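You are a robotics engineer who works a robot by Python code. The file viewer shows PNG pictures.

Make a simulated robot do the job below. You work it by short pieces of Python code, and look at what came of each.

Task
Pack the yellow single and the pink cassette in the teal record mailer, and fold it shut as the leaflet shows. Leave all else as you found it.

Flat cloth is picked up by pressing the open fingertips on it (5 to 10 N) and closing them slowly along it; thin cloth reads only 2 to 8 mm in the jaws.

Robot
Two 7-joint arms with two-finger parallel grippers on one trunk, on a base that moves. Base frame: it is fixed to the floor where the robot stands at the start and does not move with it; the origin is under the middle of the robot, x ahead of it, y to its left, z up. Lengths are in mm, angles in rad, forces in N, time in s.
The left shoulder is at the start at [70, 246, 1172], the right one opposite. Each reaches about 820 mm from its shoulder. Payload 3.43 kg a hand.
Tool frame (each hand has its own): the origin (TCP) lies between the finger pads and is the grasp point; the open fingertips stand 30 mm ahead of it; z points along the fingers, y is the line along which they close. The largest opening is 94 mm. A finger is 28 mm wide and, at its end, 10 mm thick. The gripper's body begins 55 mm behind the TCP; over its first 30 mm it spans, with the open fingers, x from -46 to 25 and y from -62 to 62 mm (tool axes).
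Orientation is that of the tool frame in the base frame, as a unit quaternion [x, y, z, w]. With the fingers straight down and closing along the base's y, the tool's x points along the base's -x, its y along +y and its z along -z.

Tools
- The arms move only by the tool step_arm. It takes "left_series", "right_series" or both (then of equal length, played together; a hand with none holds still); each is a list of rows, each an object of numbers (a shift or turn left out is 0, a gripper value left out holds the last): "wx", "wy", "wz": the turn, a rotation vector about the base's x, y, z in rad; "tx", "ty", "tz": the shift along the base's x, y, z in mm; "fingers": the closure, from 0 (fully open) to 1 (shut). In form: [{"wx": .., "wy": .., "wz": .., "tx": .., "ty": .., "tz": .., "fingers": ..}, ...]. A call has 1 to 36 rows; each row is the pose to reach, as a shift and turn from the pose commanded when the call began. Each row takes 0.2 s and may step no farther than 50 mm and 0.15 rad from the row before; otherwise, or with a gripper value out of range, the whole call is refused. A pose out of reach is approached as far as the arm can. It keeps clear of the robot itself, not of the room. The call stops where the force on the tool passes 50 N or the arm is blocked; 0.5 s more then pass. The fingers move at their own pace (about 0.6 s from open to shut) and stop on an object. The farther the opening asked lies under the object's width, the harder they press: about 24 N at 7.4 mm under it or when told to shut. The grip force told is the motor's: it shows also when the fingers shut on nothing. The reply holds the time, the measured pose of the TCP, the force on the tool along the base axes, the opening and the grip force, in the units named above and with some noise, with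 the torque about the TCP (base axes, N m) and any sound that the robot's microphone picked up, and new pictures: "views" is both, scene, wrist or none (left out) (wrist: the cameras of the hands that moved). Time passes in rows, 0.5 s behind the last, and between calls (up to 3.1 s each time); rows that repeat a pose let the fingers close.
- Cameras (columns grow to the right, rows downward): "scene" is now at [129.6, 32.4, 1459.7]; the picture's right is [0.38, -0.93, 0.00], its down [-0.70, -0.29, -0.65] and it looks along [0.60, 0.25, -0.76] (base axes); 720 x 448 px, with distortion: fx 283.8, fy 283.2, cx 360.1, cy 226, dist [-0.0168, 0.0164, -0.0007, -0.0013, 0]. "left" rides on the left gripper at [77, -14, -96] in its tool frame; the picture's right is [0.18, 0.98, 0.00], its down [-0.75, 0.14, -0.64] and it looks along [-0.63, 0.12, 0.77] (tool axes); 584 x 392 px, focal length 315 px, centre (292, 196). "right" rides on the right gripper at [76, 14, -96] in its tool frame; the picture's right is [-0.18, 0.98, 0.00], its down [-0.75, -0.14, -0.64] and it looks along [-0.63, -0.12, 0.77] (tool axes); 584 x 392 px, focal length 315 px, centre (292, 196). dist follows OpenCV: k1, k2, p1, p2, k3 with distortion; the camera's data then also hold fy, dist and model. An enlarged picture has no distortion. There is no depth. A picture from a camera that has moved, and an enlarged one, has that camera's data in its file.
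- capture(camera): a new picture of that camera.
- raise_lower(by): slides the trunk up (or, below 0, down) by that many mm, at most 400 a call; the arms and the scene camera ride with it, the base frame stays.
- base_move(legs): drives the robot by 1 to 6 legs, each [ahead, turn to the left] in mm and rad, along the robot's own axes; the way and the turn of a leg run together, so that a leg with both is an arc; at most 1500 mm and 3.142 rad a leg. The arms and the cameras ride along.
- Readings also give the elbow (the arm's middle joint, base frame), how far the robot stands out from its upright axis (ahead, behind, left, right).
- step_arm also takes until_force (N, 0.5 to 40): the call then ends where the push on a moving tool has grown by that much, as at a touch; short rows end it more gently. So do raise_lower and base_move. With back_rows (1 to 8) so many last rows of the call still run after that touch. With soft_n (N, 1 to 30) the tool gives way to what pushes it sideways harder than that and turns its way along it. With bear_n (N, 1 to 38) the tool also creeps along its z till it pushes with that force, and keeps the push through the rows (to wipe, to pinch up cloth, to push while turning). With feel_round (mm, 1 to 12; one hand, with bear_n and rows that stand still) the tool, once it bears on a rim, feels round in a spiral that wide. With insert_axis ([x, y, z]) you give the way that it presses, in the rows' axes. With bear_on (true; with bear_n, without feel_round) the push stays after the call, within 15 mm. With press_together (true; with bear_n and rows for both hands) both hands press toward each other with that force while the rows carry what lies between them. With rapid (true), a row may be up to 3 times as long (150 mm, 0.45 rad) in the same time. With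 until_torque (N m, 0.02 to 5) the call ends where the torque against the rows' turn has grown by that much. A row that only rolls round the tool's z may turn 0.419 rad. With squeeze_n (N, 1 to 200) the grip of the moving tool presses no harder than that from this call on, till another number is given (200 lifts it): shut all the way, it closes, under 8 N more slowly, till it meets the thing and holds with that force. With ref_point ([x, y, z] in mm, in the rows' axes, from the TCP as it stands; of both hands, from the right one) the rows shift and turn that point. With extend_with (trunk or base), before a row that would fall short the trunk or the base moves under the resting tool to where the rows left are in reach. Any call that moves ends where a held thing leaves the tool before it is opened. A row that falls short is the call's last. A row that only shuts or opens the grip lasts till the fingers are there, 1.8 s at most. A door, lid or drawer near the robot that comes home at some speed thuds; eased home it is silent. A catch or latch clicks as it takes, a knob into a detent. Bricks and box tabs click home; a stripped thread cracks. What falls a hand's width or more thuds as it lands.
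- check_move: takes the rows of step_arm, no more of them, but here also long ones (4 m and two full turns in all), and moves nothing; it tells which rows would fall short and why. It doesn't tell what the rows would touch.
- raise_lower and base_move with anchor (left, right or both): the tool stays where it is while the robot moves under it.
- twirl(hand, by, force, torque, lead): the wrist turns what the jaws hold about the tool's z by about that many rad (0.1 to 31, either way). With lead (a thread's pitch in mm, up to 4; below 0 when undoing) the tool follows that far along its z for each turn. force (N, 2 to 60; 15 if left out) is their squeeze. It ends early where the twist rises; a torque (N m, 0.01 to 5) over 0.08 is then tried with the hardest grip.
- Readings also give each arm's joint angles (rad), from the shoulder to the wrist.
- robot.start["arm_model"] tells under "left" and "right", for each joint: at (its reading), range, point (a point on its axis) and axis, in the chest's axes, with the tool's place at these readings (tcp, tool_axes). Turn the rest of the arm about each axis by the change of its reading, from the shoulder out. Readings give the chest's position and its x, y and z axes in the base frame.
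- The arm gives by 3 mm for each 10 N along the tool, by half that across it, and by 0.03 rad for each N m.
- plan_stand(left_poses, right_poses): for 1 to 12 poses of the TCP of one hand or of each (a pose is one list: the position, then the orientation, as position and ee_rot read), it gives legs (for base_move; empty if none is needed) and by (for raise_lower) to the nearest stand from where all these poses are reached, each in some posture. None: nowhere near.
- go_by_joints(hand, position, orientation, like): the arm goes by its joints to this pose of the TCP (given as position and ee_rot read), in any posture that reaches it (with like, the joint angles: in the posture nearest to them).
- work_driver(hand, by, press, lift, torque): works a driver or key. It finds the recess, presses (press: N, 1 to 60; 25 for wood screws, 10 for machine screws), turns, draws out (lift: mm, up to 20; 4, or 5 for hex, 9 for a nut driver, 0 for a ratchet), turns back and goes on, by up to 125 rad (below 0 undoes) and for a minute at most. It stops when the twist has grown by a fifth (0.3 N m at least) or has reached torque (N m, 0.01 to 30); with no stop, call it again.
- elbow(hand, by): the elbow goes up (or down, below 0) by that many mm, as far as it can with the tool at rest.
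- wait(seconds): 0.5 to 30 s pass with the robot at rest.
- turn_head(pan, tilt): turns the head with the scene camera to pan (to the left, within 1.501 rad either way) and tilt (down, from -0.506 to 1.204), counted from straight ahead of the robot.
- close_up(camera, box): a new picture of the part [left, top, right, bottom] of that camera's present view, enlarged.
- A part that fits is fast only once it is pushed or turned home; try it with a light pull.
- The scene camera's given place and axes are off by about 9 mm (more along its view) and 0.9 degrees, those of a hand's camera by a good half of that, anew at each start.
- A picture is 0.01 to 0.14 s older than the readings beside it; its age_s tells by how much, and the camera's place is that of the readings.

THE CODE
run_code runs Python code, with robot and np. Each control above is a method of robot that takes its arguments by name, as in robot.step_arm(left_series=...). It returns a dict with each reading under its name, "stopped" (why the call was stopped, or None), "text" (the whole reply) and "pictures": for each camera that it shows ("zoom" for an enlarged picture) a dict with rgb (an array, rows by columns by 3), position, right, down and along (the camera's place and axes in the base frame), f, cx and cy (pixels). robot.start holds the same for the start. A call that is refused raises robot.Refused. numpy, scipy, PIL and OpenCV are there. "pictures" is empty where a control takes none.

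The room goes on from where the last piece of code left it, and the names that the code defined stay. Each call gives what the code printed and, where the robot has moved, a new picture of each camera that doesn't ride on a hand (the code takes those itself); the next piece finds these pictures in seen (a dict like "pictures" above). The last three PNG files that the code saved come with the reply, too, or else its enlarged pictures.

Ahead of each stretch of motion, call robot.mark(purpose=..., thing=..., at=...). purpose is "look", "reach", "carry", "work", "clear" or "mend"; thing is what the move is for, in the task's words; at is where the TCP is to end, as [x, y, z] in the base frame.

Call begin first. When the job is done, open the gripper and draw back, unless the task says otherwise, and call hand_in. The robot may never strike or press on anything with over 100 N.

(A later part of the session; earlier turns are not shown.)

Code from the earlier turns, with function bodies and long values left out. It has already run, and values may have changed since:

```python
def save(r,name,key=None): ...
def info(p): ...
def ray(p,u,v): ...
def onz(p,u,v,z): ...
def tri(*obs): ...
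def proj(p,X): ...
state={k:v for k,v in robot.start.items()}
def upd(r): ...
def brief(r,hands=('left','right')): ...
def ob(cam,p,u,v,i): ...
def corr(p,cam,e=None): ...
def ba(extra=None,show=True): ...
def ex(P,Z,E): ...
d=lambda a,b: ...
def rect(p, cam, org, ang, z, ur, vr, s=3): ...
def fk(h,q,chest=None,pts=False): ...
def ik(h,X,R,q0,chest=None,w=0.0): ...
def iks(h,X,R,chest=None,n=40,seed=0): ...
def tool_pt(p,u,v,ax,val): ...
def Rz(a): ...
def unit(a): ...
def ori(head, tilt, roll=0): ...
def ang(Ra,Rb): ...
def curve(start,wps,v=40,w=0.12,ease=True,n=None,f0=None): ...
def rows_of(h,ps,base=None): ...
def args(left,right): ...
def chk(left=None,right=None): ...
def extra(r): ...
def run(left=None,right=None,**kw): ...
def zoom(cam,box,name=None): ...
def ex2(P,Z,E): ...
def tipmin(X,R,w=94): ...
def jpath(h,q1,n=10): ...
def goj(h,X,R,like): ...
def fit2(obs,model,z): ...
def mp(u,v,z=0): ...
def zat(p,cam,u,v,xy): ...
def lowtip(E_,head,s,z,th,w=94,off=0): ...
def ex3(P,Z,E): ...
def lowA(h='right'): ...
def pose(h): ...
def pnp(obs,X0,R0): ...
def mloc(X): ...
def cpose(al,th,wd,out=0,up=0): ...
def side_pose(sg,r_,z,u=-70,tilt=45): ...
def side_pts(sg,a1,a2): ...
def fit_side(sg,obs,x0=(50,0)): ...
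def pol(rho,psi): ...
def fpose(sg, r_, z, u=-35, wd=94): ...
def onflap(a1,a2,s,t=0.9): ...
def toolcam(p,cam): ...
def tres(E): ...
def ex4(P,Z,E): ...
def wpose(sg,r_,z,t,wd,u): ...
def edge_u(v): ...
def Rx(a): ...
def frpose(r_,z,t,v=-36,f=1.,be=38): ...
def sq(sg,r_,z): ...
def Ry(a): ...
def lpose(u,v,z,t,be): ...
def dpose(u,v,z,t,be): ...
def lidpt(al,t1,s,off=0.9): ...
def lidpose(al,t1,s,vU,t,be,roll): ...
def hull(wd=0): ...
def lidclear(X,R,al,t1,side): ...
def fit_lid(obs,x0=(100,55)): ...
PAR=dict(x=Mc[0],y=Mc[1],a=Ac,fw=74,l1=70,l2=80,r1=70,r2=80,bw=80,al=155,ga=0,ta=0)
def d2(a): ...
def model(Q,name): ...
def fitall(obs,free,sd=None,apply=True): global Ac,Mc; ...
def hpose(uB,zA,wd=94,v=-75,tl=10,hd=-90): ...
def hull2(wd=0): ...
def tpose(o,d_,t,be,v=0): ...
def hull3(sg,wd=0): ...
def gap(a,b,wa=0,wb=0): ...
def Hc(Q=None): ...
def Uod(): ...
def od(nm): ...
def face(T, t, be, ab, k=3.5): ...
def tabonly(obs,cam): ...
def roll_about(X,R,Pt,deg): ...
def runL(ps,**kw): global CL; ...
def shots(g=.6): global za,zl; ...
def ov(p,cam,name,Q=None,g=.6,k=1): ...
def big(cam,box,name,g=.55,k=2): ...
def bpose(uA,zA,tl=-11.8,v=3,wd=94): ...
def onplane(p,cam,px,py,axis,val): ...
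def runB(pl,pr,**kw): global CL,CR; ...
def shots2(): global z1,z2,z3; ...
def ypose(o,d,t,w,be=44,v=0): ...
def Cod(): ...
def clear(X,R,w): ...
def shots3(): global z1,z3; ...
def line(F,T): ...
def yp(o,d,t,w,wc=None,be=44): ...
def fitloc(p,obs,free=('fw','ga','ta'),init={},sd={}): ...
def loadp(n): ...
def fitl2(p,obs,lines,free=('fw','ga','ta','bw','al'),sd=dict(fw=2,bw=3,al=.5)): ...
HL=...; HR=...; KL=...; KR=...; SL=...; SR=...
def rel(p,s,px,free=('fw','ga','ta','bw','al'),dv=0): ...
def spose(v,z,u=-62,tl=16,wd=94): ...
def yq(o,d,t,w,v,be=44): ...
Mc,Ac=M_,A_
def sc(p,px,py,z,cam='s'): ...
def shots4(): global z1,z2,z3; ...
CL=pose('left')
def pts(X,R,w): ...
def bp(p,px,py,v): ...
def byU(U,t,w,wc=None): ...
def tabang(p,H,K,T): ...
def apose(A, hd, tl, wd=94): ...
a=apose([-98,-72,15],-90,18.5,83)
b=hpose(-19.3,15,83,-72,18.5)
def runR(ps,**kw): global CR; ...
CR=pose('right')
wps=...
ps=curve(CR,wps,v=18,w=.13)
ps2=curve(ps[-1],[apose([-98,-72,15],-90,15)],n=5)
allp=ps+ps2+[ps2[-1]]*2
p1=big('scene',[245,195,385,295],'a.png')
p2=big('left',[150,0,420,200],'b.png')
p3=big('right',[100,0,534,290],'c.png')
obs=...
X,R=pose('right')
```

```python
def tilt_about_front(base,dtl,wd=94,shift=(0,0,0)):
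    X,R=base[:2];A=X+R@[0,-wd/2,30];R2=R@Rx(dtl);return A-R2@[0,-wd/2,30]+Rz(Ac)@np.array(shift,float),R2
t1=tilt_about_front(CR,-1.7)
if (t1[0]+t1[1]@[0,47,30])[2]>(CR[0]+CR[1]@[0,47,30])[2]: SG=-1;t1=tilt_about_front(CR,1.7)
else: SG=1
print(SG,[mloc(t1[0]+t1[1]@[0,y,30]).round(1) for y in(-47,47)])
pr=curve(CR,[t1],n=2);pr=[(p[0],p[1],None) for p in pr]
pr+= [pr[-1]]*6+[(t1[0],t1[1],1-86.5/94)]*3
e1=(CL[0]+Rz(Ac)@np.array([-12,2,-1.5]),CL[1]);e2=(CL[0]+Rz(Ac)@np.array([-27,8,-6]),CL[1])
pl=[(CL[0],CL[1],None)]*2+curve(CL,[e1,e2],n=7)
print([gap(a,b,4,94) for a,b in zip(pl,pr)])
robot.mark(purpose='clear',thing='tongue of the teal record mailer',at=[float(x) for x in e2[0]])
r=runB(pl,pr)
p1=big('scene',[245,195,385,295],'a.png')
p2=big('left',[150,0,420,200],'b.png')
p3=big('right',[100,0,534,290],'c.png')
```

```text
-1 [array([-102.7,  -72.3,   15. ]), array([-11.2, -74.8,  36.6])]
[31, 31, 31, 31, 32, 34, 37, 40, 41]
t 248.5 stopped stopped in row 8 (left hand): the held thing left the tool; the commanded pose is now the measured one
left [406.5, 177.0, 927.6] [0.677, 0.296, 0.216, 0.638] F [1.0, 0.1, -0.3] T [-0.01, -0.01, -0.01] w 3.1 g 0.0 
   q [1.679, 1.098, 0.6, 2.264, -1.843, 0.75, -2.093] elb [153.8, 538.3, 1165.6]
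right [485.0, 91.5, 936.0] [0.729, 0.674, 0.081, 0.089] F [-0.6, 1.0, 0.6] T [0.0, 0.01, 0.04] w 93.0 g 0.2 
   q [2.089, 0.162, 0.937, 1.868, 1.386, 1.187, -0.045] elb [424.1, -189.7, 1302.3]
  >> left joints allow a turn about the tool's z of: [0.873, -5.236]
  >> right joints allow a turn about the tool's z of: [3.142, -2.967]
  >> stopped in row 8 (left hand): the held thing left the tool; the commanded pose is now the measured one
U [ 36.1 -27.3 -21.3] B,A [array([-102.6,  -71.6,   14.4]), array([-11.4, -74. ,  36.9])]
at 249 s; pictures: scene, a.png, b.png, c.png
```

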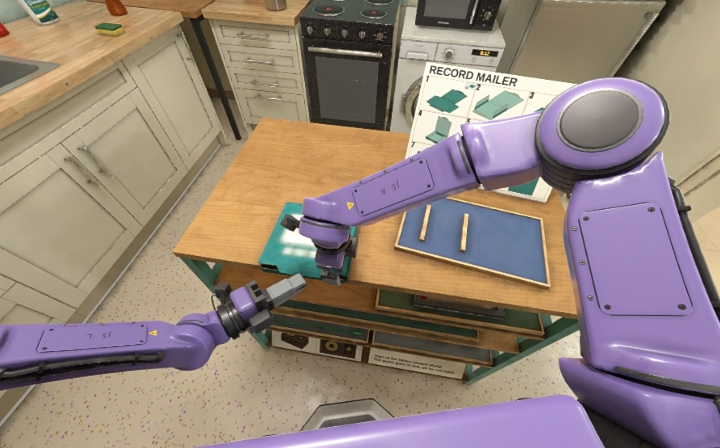

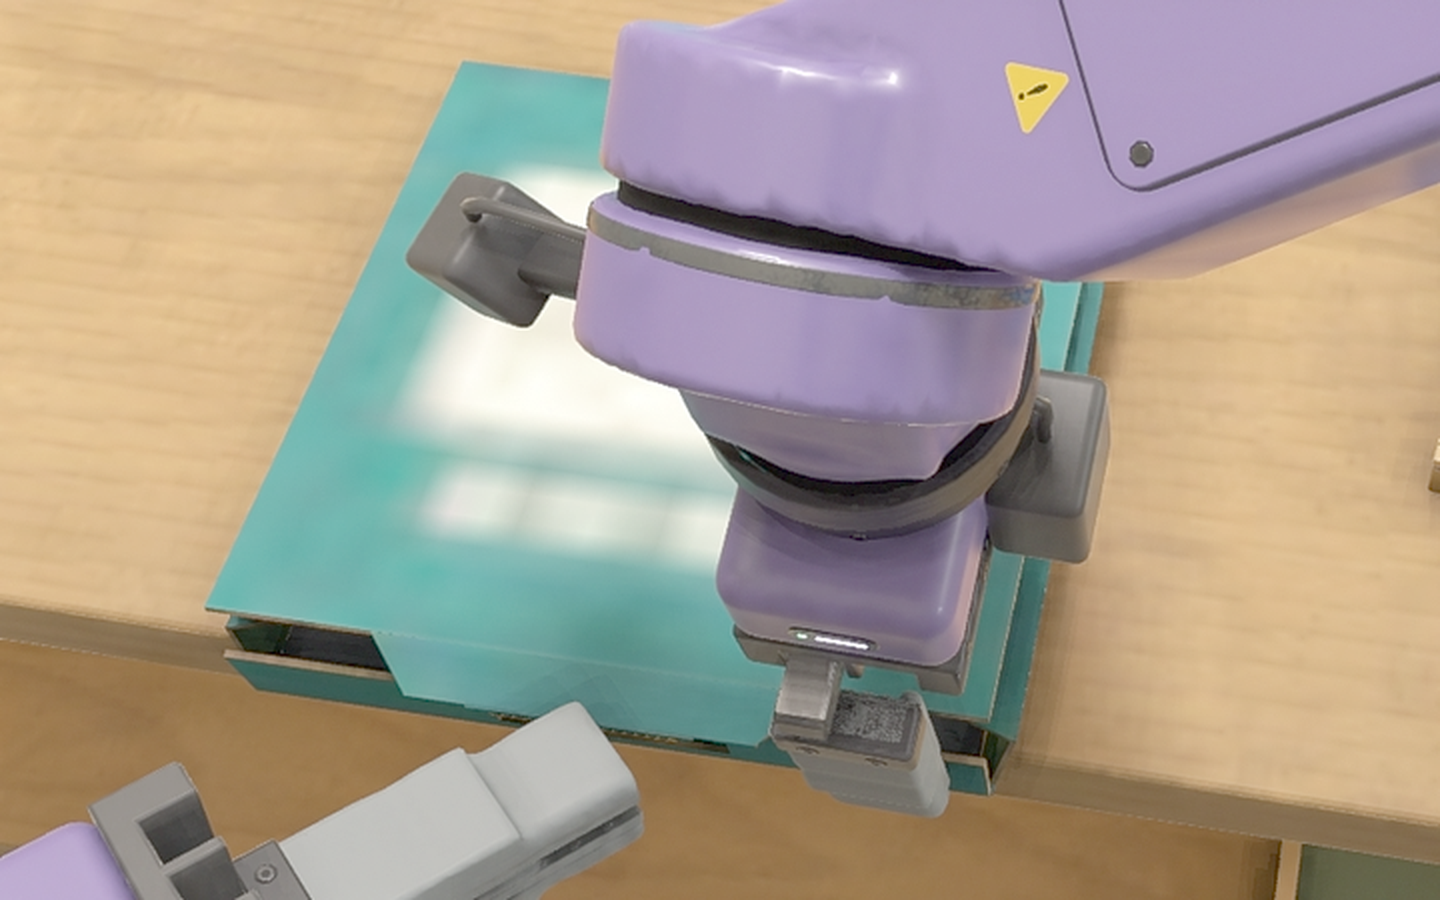

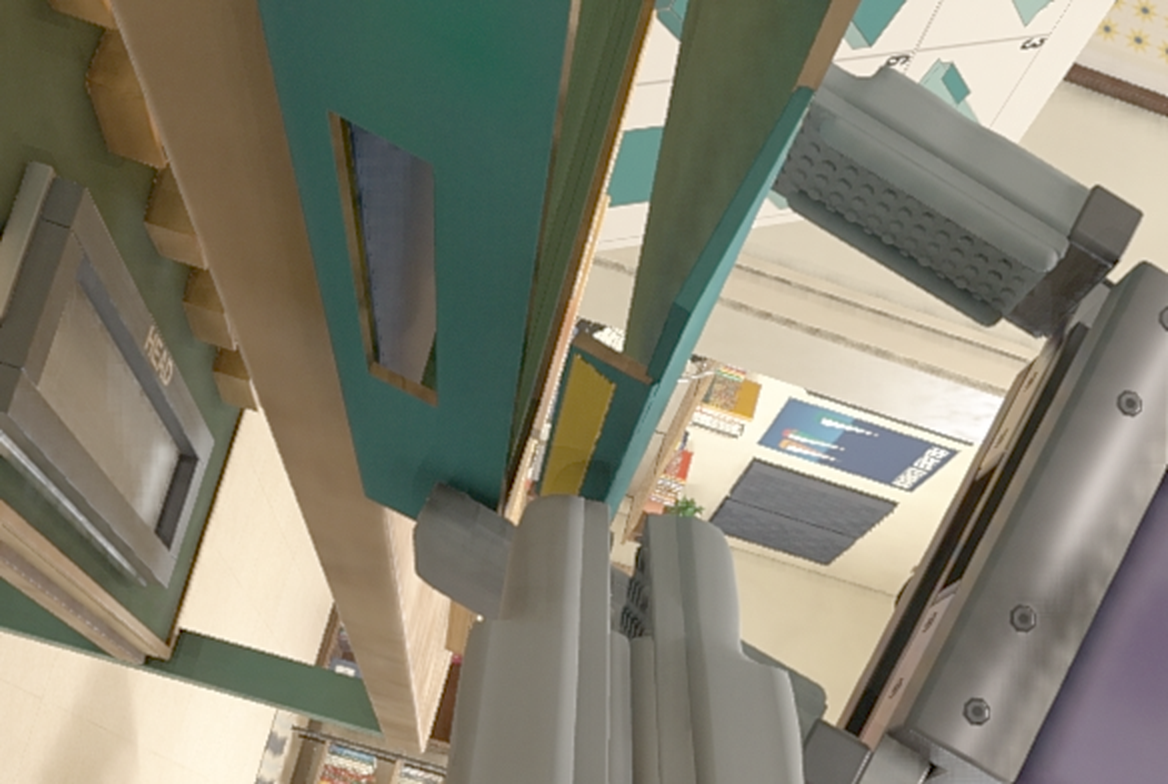

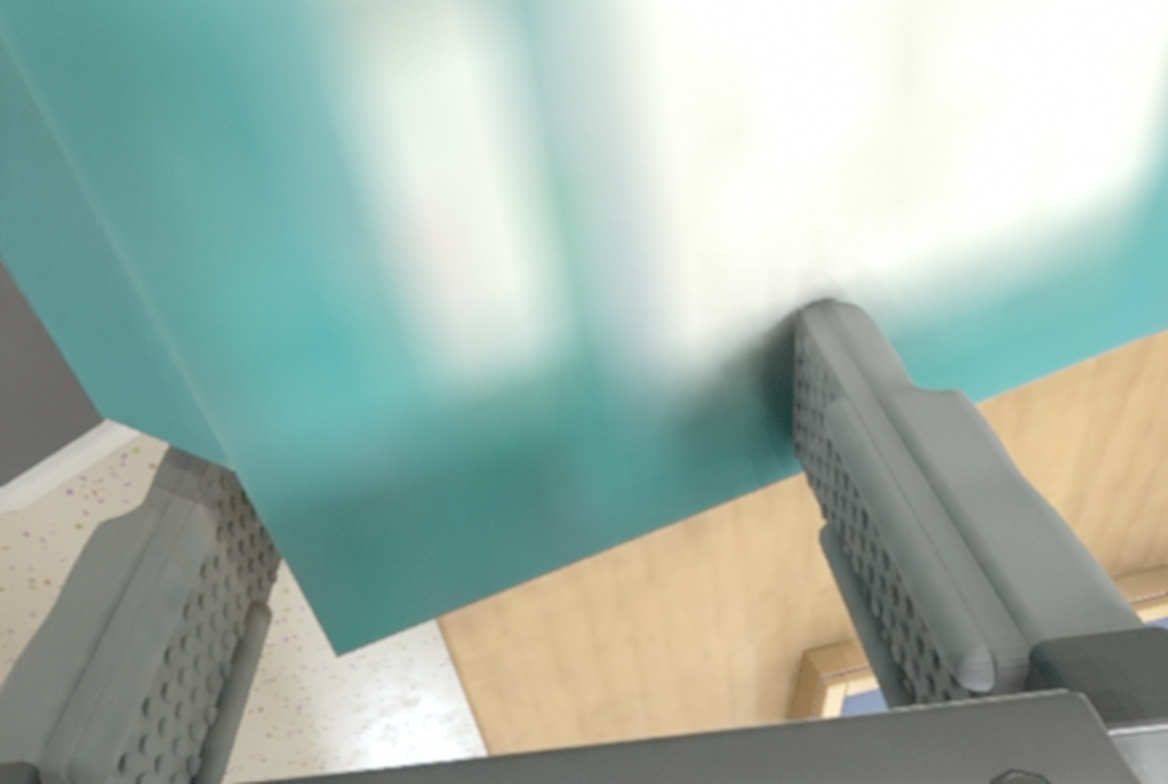

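```python
CL=pose('left');CR=pose('right')
obs=[('s',p1,462/2,61/2,('D',0,96.5,.9)),('s',p1,205/2,607/2,('D',196.3,96.5,.9)),('s',p1,989/2,717/2,('D',196.3,-96.5,.9)),
('s',p1,224/2,652/2,('F',26.3,95.7,0)),('s',p1,989/2,761/2,('F',26.3,-95.7,0)),('s',p1,256/2,688/2,('F',0,95.7,.9)),('s',p1,993/2,793/2,('F',0,-95.7,.9)),('s',p1,228/2,627/2,('L',0,-95)),('s',p1,1017/2,739/2,('R',0,-95)),
('s',p1,757/2,746/2,KR),('s',p1,405/2,695/2,KL),
('r',p3,338/2,656/2,('D',196.3,-96.5,.9)),('r',p3,234/2,470/2,HR),('r',p3,105/2,418/2,KR),
('l',p2,329/2,111/2,SL),('l',p2,369/2,372/2,SR),('l',p2,435/2,165/2,('F',15.5,28.5,.9)),('l',p2,437/2,405/2,('F',15.5,-28.5,.9)),('l',p2,365/2,495/2,('F',0,-95.7,.9)),('l',p2,813/2,90/2,HL),('l',p2,690/2,313/2,KL),('l',p2,572/2,346/2,('D',219.3,24,.9))]
PAR['ga']=30;PAR['ta']=85
fitall(obs,['x','y','a','fw','bw','al','ga','ta','l1','r1'],apply=True)
print(Cod());X,R=pose('right');print([mloc(X+R@[0,y,30]).round(1) for y in(-47,47)])
for nm in [('D',196.3,0,.9),('D',210.3,0,0),('D',219.3,0,0),('F',26.3,0,.9),('D',107,-72,.9)]: print(nm,od(nm).round(1))
tabang(p2,(813,90),(690,313),(572,346))
p4=big('left',[240,0,370,130],'a.png')
```

```text
{'x': 552.2, 'y': 160.9, 'a': -2.7, 'fw': 78.5, 'bw': 91.9, 'al': 175.2, 'ga': 22.4, 'ta': 91.7, 'l1': 84.8, 'r1': 77.5} res mm [ 0.4  1.4  0.6 -0.1 -0.1  0.1  1.3  0.5 -0.8  0.3  1.4  0.2 -0.4  0.3 -0.1  1.  -0.3  1.2 -0.1 -0.1  0.2  0.   0.4 -0.6 -0.2 -2.   0.3 -1.1  0.1
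 -0.3  0.1 -1.3 -0.2 -0.1  0.2 -0.9  0.5 -0.5  0.8  1.2  0.8 -0.   0.1  0.1]
[array([ 18.3, -13.5,  -1.4]), array([ 17.9, -16.5,  -1.4])]
[array([-103.1,  -71.8,   14.4]), array([-11.9, -74.6,  36.9])]
('D', 196.3, 0, 0.9) [  2.  -17.4]
('D', 210.3, 0, 0) [ 15.4 -12.3]
('D', 219.3, 0, 0) [12.4 -3.8]
('F', 26.3, 0, 0.9) [4.6 2.7]
('D', 107, -72, 0.9) [-87.   -9.9]
H [  1.3 -16.2] K [ 16.  -12.3] T [13.2 -3.4] flap 15.0 15.2 tongue 107.0 9.3 tau 93.0
at 249 s; pictures: a.png
```

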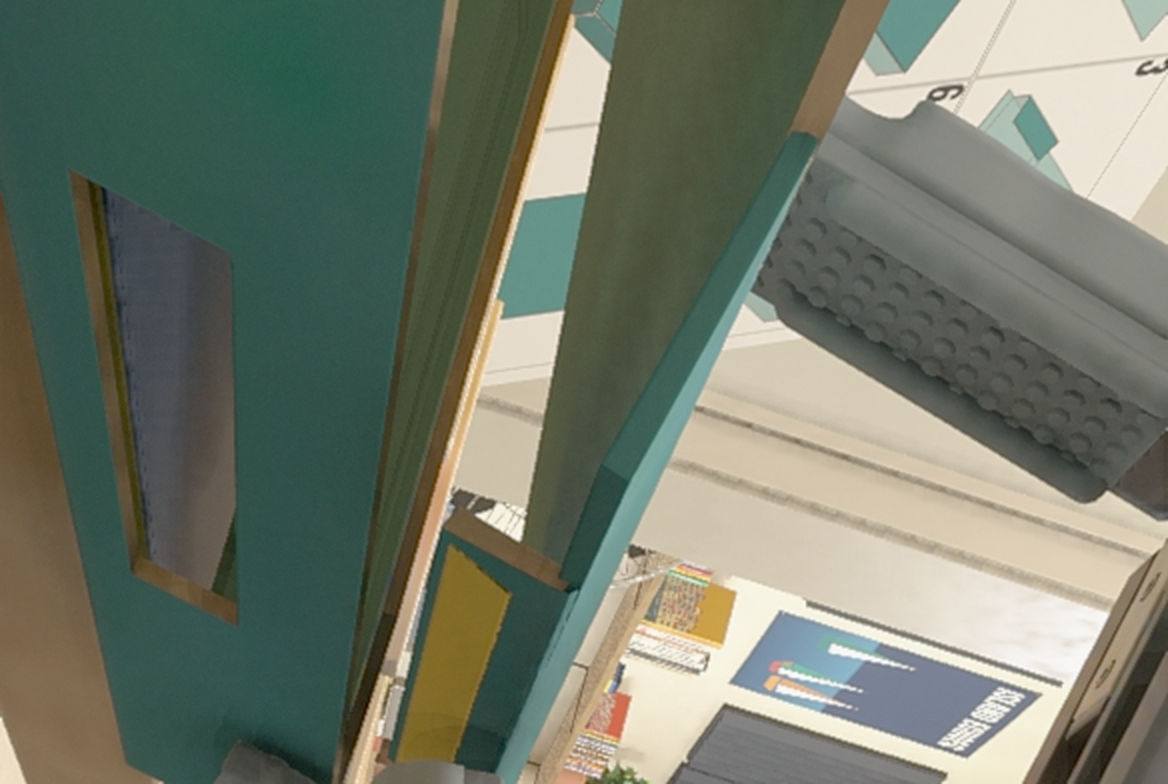

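```python
t2=tilt_about_front(CR,SG*-1*8.6)
print([mloc(t2[0]+t2[1]@[0,y,30]).round(1) for y in(-44.5,44.5)])
assert 21<mloc(t2[0]+t2[1]@[0,44.5,30])[2]<25
pr=curve(CR,[t2],n=8);pr=[(p[0],p[1],None if i<3 else 1-89/94) for i,p in enumerate(pr)];pr+=[pr[-1]]*3
g0=yp(10.5,-10,90,0)
pl=[(CL[0],CL[1],None)]*4+[(p[0],p[1],1.) for p in curve(CL,[g0[:2]],n=5)]
print([gap(a,b,3,90) for a,b in zip(pl+[pl[-1]]*2,pr)])
ok=chk(left=[g0,yp(9,9,92,0),yp(1,11.5,92,0)])
robot.mark(purpose='work',thing='lid of the teal record mailer',at=[float(x) for x in t2[0]])
r=runB(pl,pr)
p1=big('scene',[245,195,385,295],'a.png')
p2=big('left',[170,0,440,200],'b.png')
p3=big('right',[100,0,534,290],'c.png')
print(Cod())
```

```text
[array([-100.6,  -71.9,   14.7]), array([-12. , -74.6,  22.8])]
[33, 34, 34, 34, 35, 35, 36, 36, 36, 36, 36]
CHECK: every row is in reach
t 250.8 stopped None
left [411.4, 176.8, 918.6] [0.656, 0.262, 0.261, 0.657] F [0.0, -0.1, -0.4] T [-0.02, -0.01, 0.03] w 0.2 g 18.7 
   q [1.566, 1.042, 0.654, 2.183, -1.93, 0.911, -2.204] elb [166.0, 531.9, 1151.7]
right [489.2, 89.5, 934.9] [0.733, 0.678, 0.035, 0.041] F [-1.2, -0.9, 8.0] T [-0.07, -0.41, -0.06] w 89.6 g 0.9 
   q [2.028, 0.206, 0.963, 1.782, 1.508, 1.222, -0.229] elb [433.8, -195.4, 1286.8]
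  >> left joints allow a turn about the tool's z of: [0.873, -5.411]
  >> right joints allow a turn about the tool's z of: [3.316, -2.618]
U [ 31.  -20.3 -21.2] B,A [array([-102.9,  -73.4,   18.3]), array([ -9.5, -76.3,  28.4])]
[array([ 11.6, -10.2,  -1.1]), array([ 11.6, -10.4,  -1.1])]
at 251 s; pictures: scene, a.png, b.png, c.png
```

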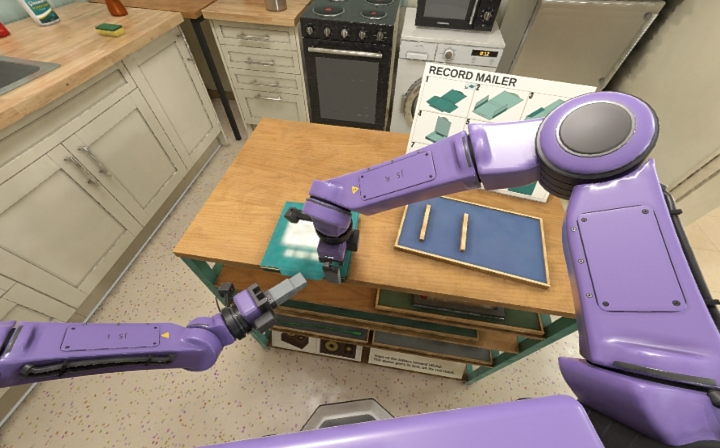

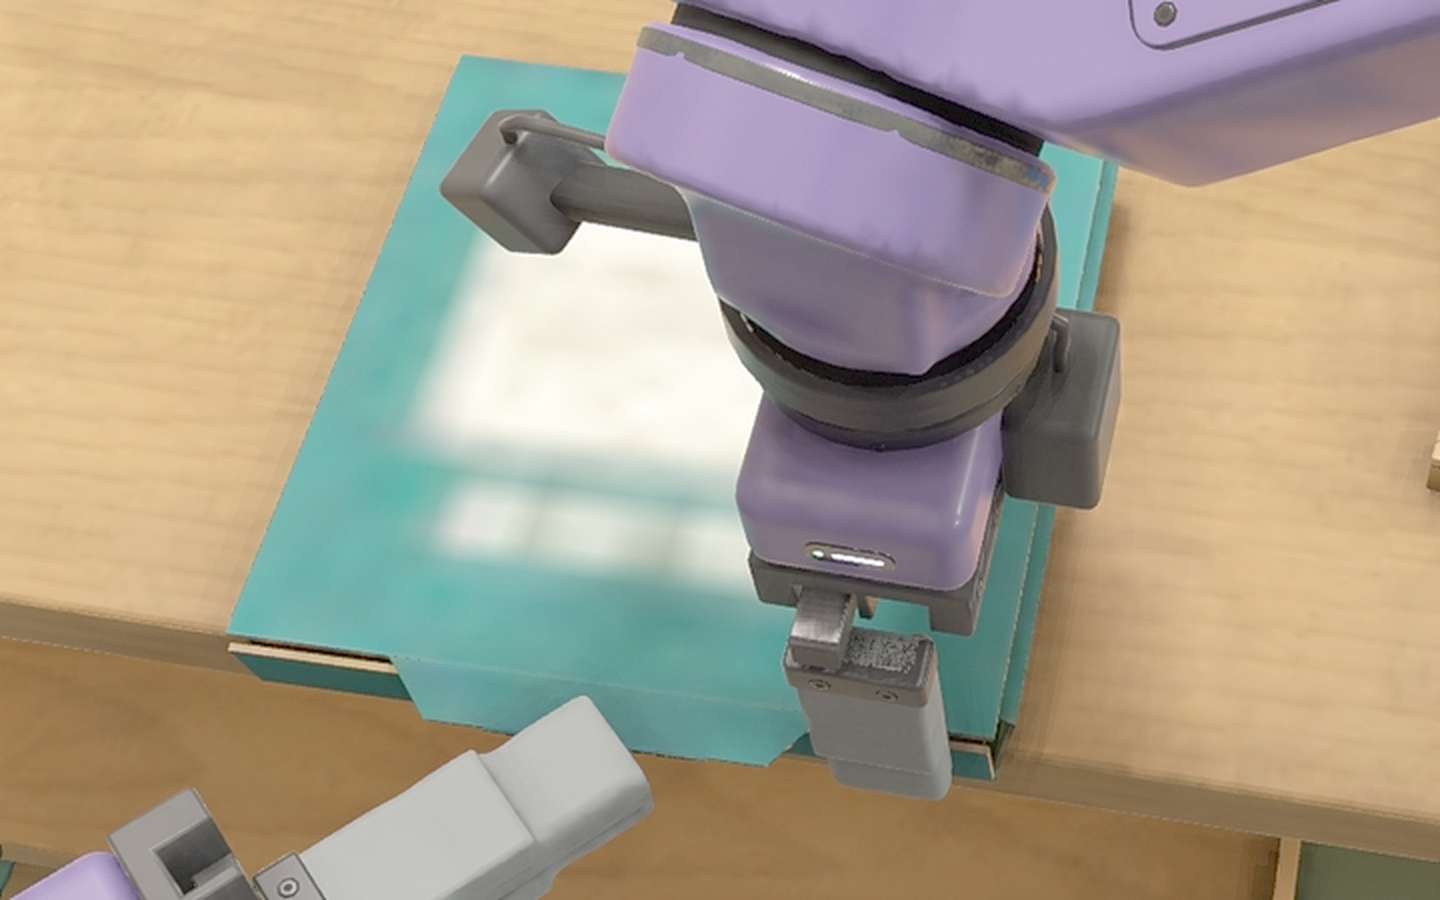

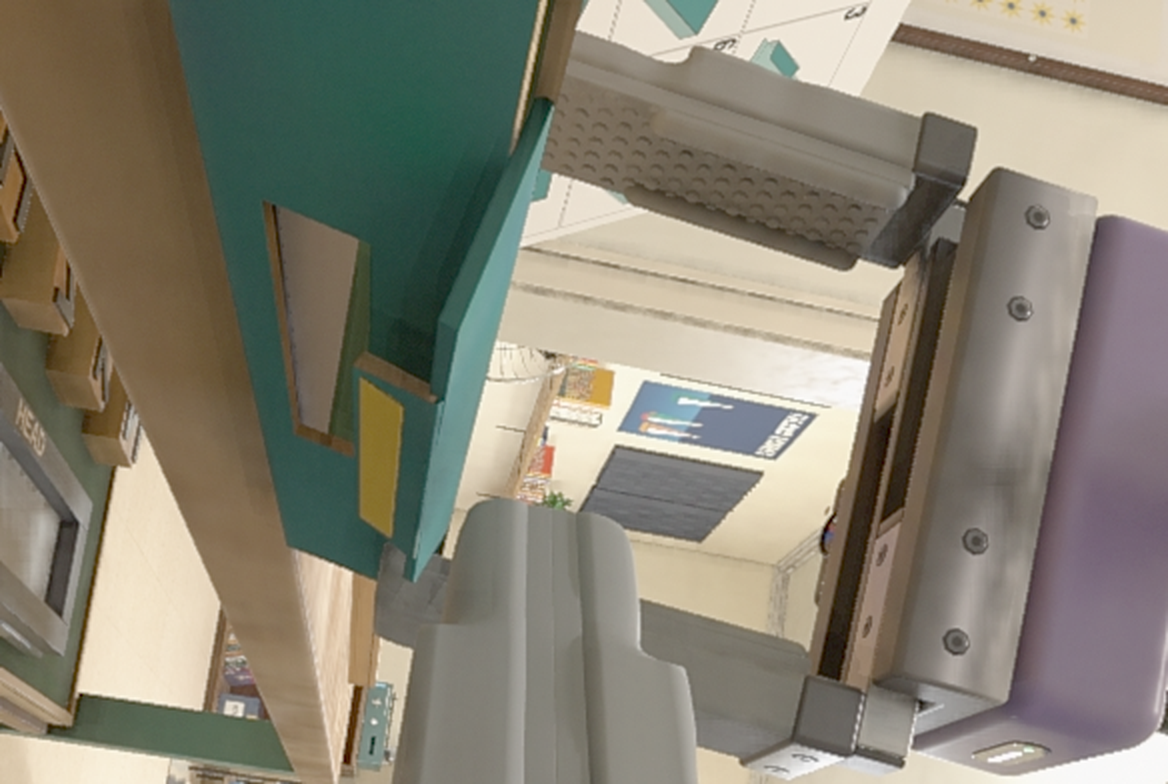

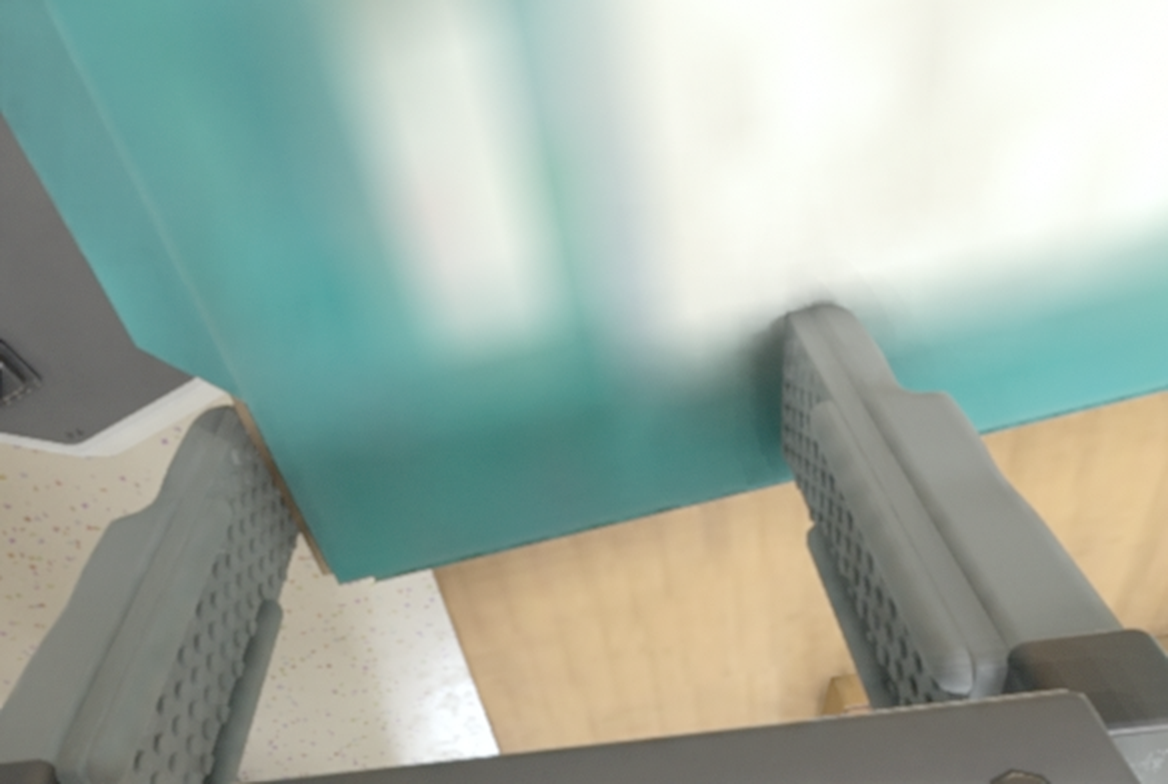

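```python
obs=[('s',p1,462/2,55/2,('D',0,96.5,.9)),('s',p1,227/2,633/2,('D',196.3,96.5,.9)),('s',p1,996/2,739/2,('D',196.3,-96.5,.9)),
('s',p1,229/2,646/2,('F',26.3,95.7,0)),('s',p1,990/2,747/2,('F',26.3,-95.7,0)),('s',p1,264/2,680/2,('F',0,95.7,.9)),('s',p1,995/2,779/2,('F',0,-95.7,.9)),('s',p1,1016/2,724/2,('R',0,-95)),
('s',p1,767/2,766/2,KR),('s',p1,424/2,717/2,KL),
('r',p3,340/2,583/2,('D',196.3,-96.5,.9)),('r',p3,236/2,396/2,HR),('r',p3,137/2,346/2,KR),('r',p3,329/2,574/2,('F',26.3,-95.7,.9)),
('l',p2,262/2,200/2,SL),('l',p2,294/2,434/2,SR),('l',p2,371/2,241/2,('F',15.5,28.5,.9)),('l',p2,355/2,456/2,('F',15.5,-28.5,.9)),('l',p2,286/2,543/2,('F',0,-95.7,.9)),('l',p2,555/2,101/2,HL),('l',p2,452/2,331/2,KL),('l',p2,355/2,364/2,('D',219.3,24,.9)),('l',p2,414/2,582/2,KR)]
fitall(obs,['x','y','a','fw','bw','al','ga','ta','r1'],apply=True)
print(Cod());X,R=pose('right');print([mloc(X+R@[0,y,30]).round(1) for y in(-44.8,44.8)])
for nm in [('D',196.3,0,0),('D',210.3,0,0),('D',219.3,0,0),('F',26.3,0,.9),('F',15.5,0,.9),('D',107,-72,.9)]: print(nm,od(nm).round(1))
tabang(p2,(555,101),(452,331),(355,364))
fitloc(p2,[(o[2]*2,o[3]*2,o[4]) for o in obs if o[0]=='l'],free=('fw','bw','al','ga','ta'),sd=dict(fw=3,bw=5,al=1));
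```

```text
{'x': 555.1, 'y': 161.3, 'a': -2.4, 'fw': 77.3, 'bw': 91.8, 'al': 180.0, 'ga': 18.6, 'ta': 100.7, 'r1': 78.9} res mm [ 0.1  1.3  0.2 -0.  -1.2 -0.4  0.9 -0.1 -0.7  0.6  0.2 -0.3 -0.5  0.2 -0.2  1.1 -0.3  0.  -0.3  0.4  0.6  0.4  1.4 -0.2  0.8  0.2  0.4 -0.1 -0.8
 -0.3 -0.5 -1.  -0.8  0.1  0.7 -0.2 -0.1  0.1 -0.2  0.8  0.3  0.1 -0.2 -0.1 -0.   0.4]
[array([ 14.5, -10.2,  -0.9]), array([ 14.5, -10.4,  -0.9])]
[array([-104. ,  -73.4,   18.6]), array([-15. , -76.6,  28.2])]
('D', 196.3, 0, 0) [2.7 0. ]
('D', 210.3, 0, 0) [16.   4.5]
('D', 219.3, 0, 0) [11.6 12.4]
('F', 26.3, 0, 0.9) [5.2 2.8]
('F', 15.5, 0, 0.9) [ 2.8 13.4]
('D', 107, -72, 0.9) [-86.6  -0.9]
H [ 2.  -0.9] K [16.2  4. ] T [12.4 12.5] flap 19.0 15.0 tongue 114.0 9.3 tau 95.0
[-0.8  1.5  0.5  0.2] {'fw': (77.8, 1.1), 'bw': (90.1, 0.6), 'al': (180.2, 0.1), 'ga': (17.7, 1.1), 'ta': (99.5, 2.3)} res mm [-0.7 -0.  -0.3 -1.  -0.6  0.4  1.4  0.1  0.2  0.5 -0.2  0.3  0.5 -0.3 -0.4 -0.3  0.1  0.2]
at 251 s; pictures: none, as the robot has not moved
```

```python
def tilt_about_rear(base,dtl,wd=94,shift=(0,0,0)):
    X,R=base[:2];A=X+R@[0,wd/2,30];R2=R@Rx(dtl);return A-R2@[0,wd/2,30]+Rz(Ac)@np.array(shift,float),R2
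t3=tilt_about_rear(CR,SG*3.0,89,(1.2,0,-3))
print([mloc(CR[0]+CR[1]@[0,y,30]).round(1) for y in(-44.5,44.5)],[mloc(t3[0]+t3[1]@[0,y,30]).round(1) for y in(-42.3,42.3)])
assert mloc(t3[0]+t3[1]@[0,-42.3,30])[2]<mloc(CR[0]+CR[1]@[0,-42.3,30])[2]-4
pr=curve(CR,[t3],n=4);pr=[(p[0],p[1],None if i<2 else 1-84.6/94) for i,p in enumerate(pr)]
wl=[yp(9.5,-6,91,0)[:2],yp(8.5,2,92,0)[:2],yp(7.3,9,92,0)[:2]]
pl=[(CL[0],CL[1],None)]*2+curve(CL,wl,n=10);pl+=[pl[-1]]*2
print([gap(a,b,0,85) for a,b in zip(pl,pr+[pr[-1]]*12)])
robot.mark(purpose='work',thing='closure flap of the teal record mailer',at=[float(x) for x in wl[-1][0]])
r=runB(pl,pr)
p1=big('scene',[245,195,385,295],'a.png')
p2=big('left',[190,0,420,170],'b.png')
p3=big('right',[100,0,534,290],'c.png')
print(Cod())
```

```text
[array([-103.9,  -71.8,   14.7]), array([-15.3, -75. ,  22.8])] [array([-100. ,  -71.9,    7.3]), array([-16.3, -74.9,  19.4])]
[37, 37, 36, 36, 36, 35, 35, 35, 35, 35, 35, 35, 35, 35]
t 253.7 stopped None
left [416.1, 176.6, 900.7] [0.652, 0.251, 0.274, 0.661] F [-0.9, 0.7, 1.4] T [-0.07, -0.06, 0.04] w 0.2 g 18.9 
   q [1.489, 0.979, 0.677, 2.098, -1.979, 0.997, -2.236] elb [180.6, 522.6, 1137.3]
right [489.2, 89.7, 931.7] [0.733, 0.675, 0.056, 0.059] F [-0.8, -1.4, 12.5] T [-0.1, -0.51, 0.02] w 85.3 g 2.1 
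   q [2.04, 0.192, 0.948, 1.808, 1.452, 1.194, -0.15] elb [431.9, -192.9, 1288.7]
  >> left joints allow a turn about the tool's z of: [0.873, -5.411]
  >> right joints allow a turn about the tool's z of: [3.142, -2.793]
U [ 29.5  -1.8 -20.9] B,A [array([-103.7,  -72.4,   12.9]), array([-11. , -76.2,  28.1])]
[array([ 9.7,  7.6, -0.7]), array([ 9.7,  7.4, -0.7])]
at 254 s; pictures: scene, a.png, b.png, c.png
```

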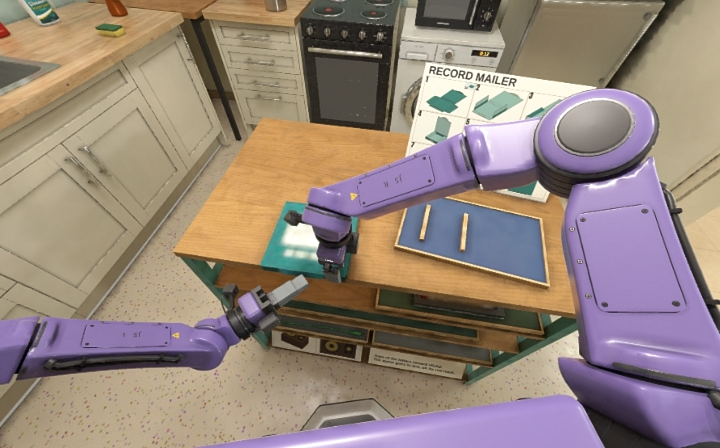

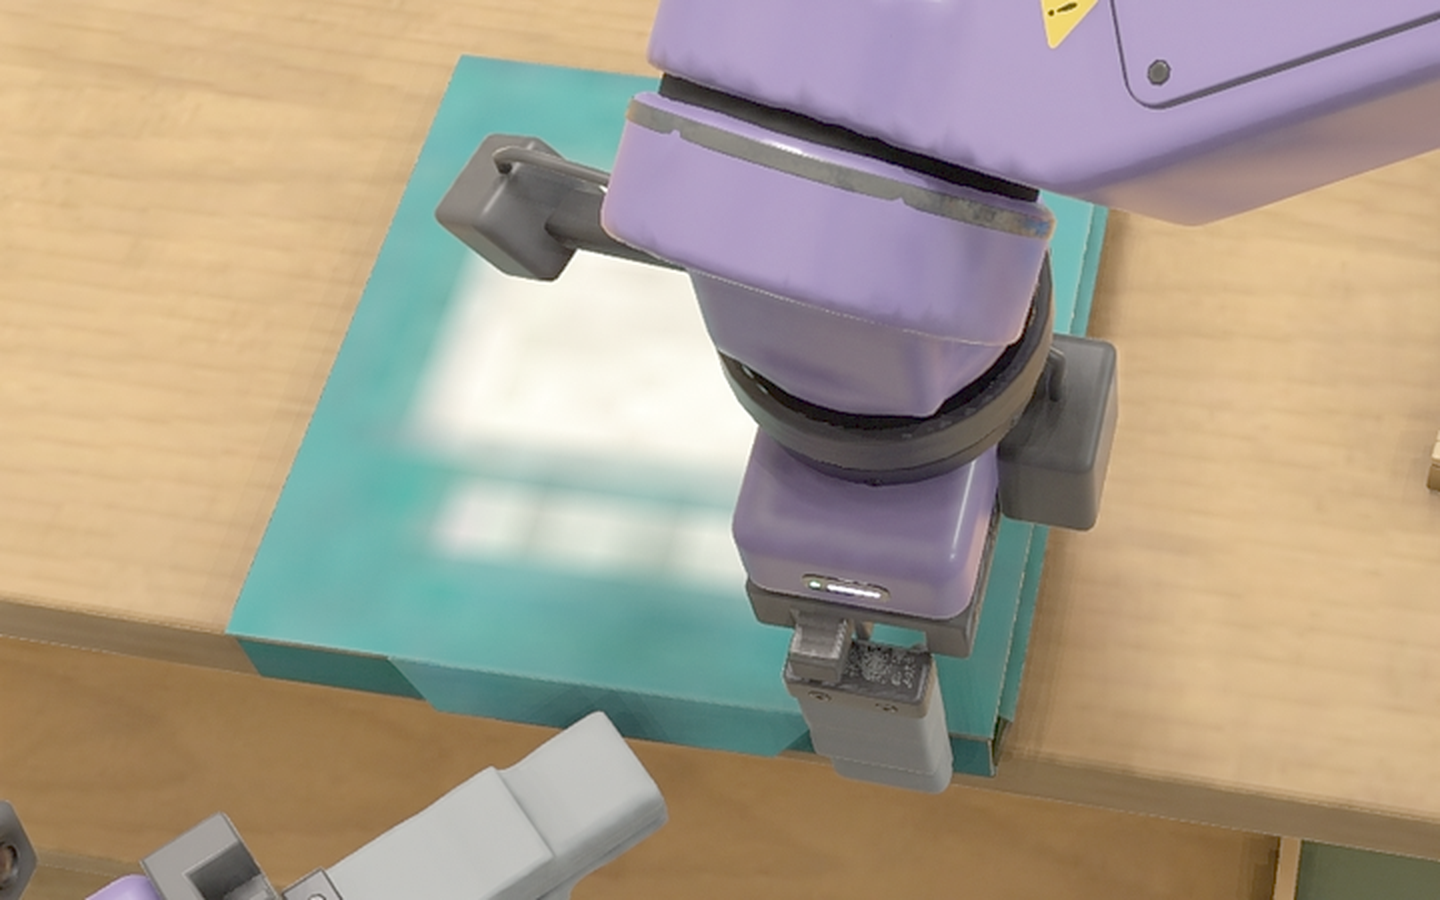

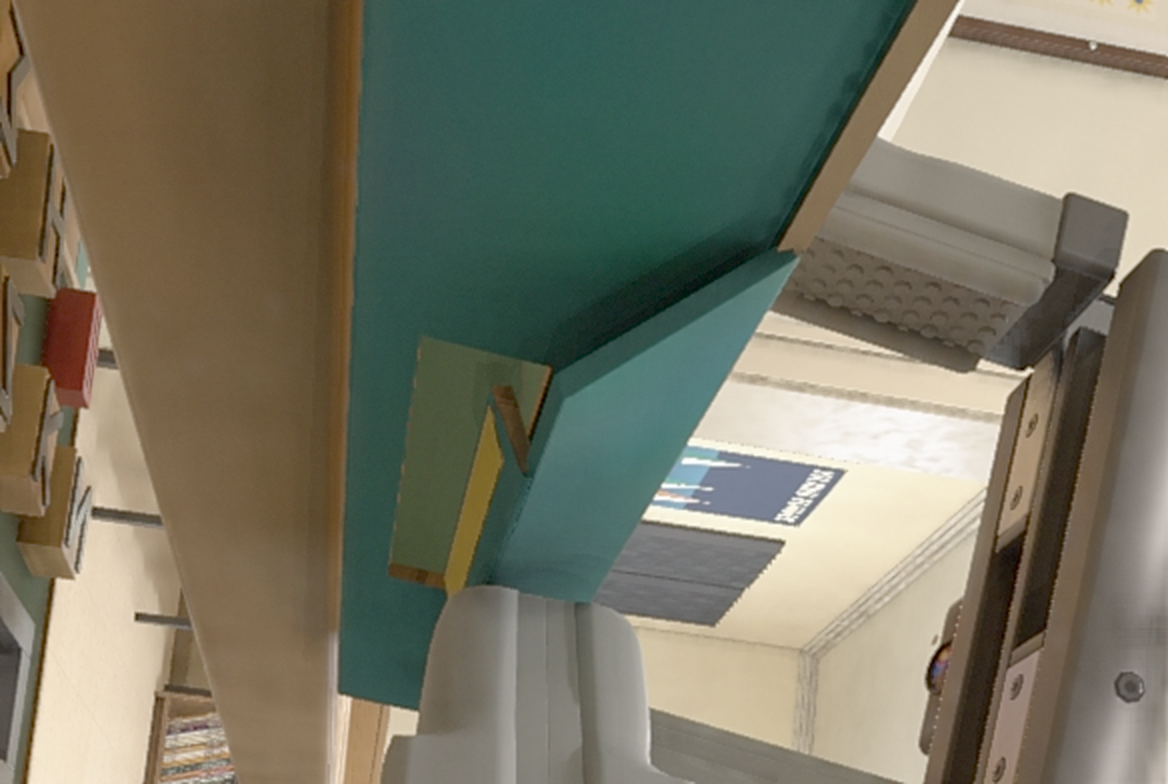

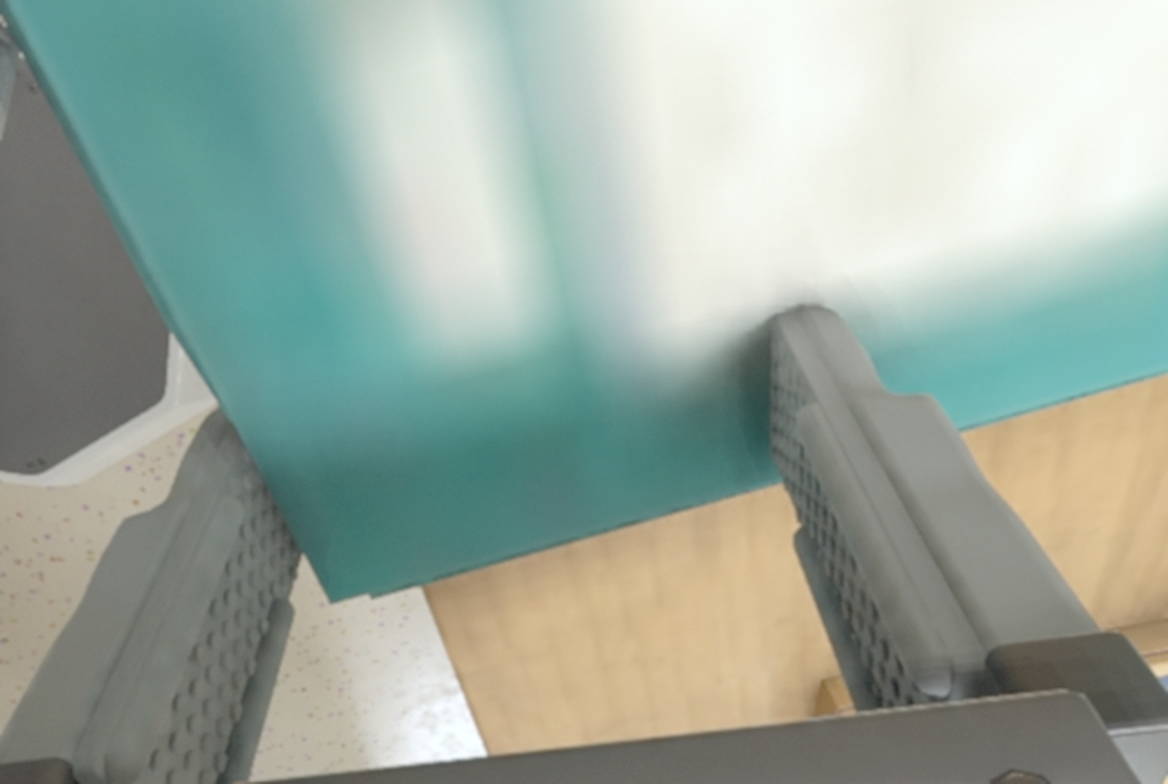

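```python
obs=[('s',p1,461/2,55/2,('D',0,96.5,.9)),('s',p1,227/2,633/2,('D',196.3,96.5,.9)),('s',p1,995/2,738/2,('D',196.3,-96.5,.9)),
('s',p1,261/2,677/2,('F',0,95.7,.9)),('s',p1,994/2,775/2,('F',0,-95.7,.9)),('s',p1,1012/2,720/2,('R',0,-95)),
('s',p1,777/2,755/2,KR),('s',p1,440/2,712/2,KL),
('r',p3,332/2,603/2,('D',196.3,-96.5,.9)),
('l',p2,419/2,335/2,SL),('l',p2,388/2,576/2,SR),('l',p2,552/2,367/2,('F',15.5,28.5,.9)),('l',p2,339/2,694/2,('F',0,-95.7,.9)),('l',p2,800/2,254/2,HL),('l',p2,563/2,400/2,KL),('l',p2,493/2,386/2,('D',219.3,24,.9))]
PAR['ga']=60;PAR['fw']=86
fitall(obs,['x','y','a','fw','bw','al','ga','ta','r1'],sd=dict(al=.5),apply=True)
print(Cod(),mloc(CL[0]+CL[1]@[14,0,30]))
for nm in [('D',196.3,0,0),('D',210.3,0,0),('D',219.3,0,0),('F',26.3,0,.9),('F',15.5,0,.9)]: print(nm,od(nm).round(1))
tabang(p2,(800,254),(563,400),(493,386))
fitloc(p2,[(o[2]*2,o[3]*2,o[4]) for o in obs if o[0]=='l'],free=('fw','bw','al','ga','ta'),sd=dict(fw=3,bw=5,al=1));
```

```text
{'x': 555.5, 'y': 161.7, 'a': -2.2, 'fw': 87.1, 'bw': 91.7, 'al': 180.1, 'ga': 62.6, 'ta': 104.5, 'r1': 81.1} res mm [-0.1  1.   0.5 -0.4 -0.9 -1.1  1.1  0.1 -0.2  0.1 -0.2  0.8 -0.5  0.2 -0.4 -0.5  0.2  0.2 -1.   0.  -0.9 -0.8 -1.2 -0.3 -0.8 -0.1 -0.9  0.7 -0.3
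  0.1 -0.   0. ]
[array([10.1,  7.6, -0.8]), array([10.1,  7.4, -0.8])] [-105.66   -0.1    18.4 ]
('D', 196.3, 0, 0) [2.6 0.4]
('D', 210.3, 0, 0) [ 9.1 12.8]
('D', 219.3, 0, 0) [ 0.3 14.8]
('F', 26.3, 0, 0.9) [0.7 2.1]
('F', 15.5, 0, 0.9) [ 0.2 12.9]
H [ 2.4 -1.1] K [ 9.7 12. ] T [ 0.5 15.6] flap 61.0 15.0 tongue 159.0 9.9 tau 98.0
[-1.7  5.3  1.1  0.3] {'fw': (85.7, 1.6), 'bw': (90.8, 0.9), 'al': (180.5, 0.1), 'ga': (60.4, 1.2), 'ta': (105.1, 2.4)} res mm [-0.   0.1 -0.1 -0.5  0.1  0.1 -0.   0.3 -0.   0.   0.1  0.1 -0.  -0.1]
at 254 s; pictures: none, as the robot has not moved
```

```python
wl=[yp(3.8,11.8,92,0)[:2],yp(-0.3,13,92,0)[:2]]
pl=curve(CL,wl,n=7);pl+=[pl[-1]]*2
robot.mark(purpose='work',thing='tab of the teal record mailer',at=[float(x) for x in wl[-1][0]])
r=runL(pl,until_force=7)
p1=big('scene',[245,195,385,295],'a.png')
p2=big('left',[190,0,420,170],'b.png')
print(Cod())
```

```text
t 256.0 stopped stopped in row 9 (left hand): the force on the tool changed by as much as was asked; the commanded pose now lies on the row's line, as far along as the tool got
left [424.0, 178.4, 897.5] [0.651, 0.25, 0.274, 0.662] F [0.0, 0.5, 0.9] T [-0.01, 0.0, 0.06] w 0.2 g 18.3 
   q [1.482, 0.958, 0.686, 2.072, -1.979, 1.009, -2.229] elb [185.1, 516.6, 1134.9]
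  >> left joints allow a turn about the tool's z of: [0.873, -5.411]
  >> heard: click, click
  >> stopped in row 9 (left hand): the force on the tool changed by as much as was asked; the commanded pose now lies on the row's line, as far along as the tool got
U [ 22.6   1.3 -19.3] right F [0.3, 0.0, 2.1]
[array([ 2.7, 10.7,  0.7]), array([ 2.7, 10.5,  0.7])]
at 256 s; pictures: scene, a.png, b.png
```

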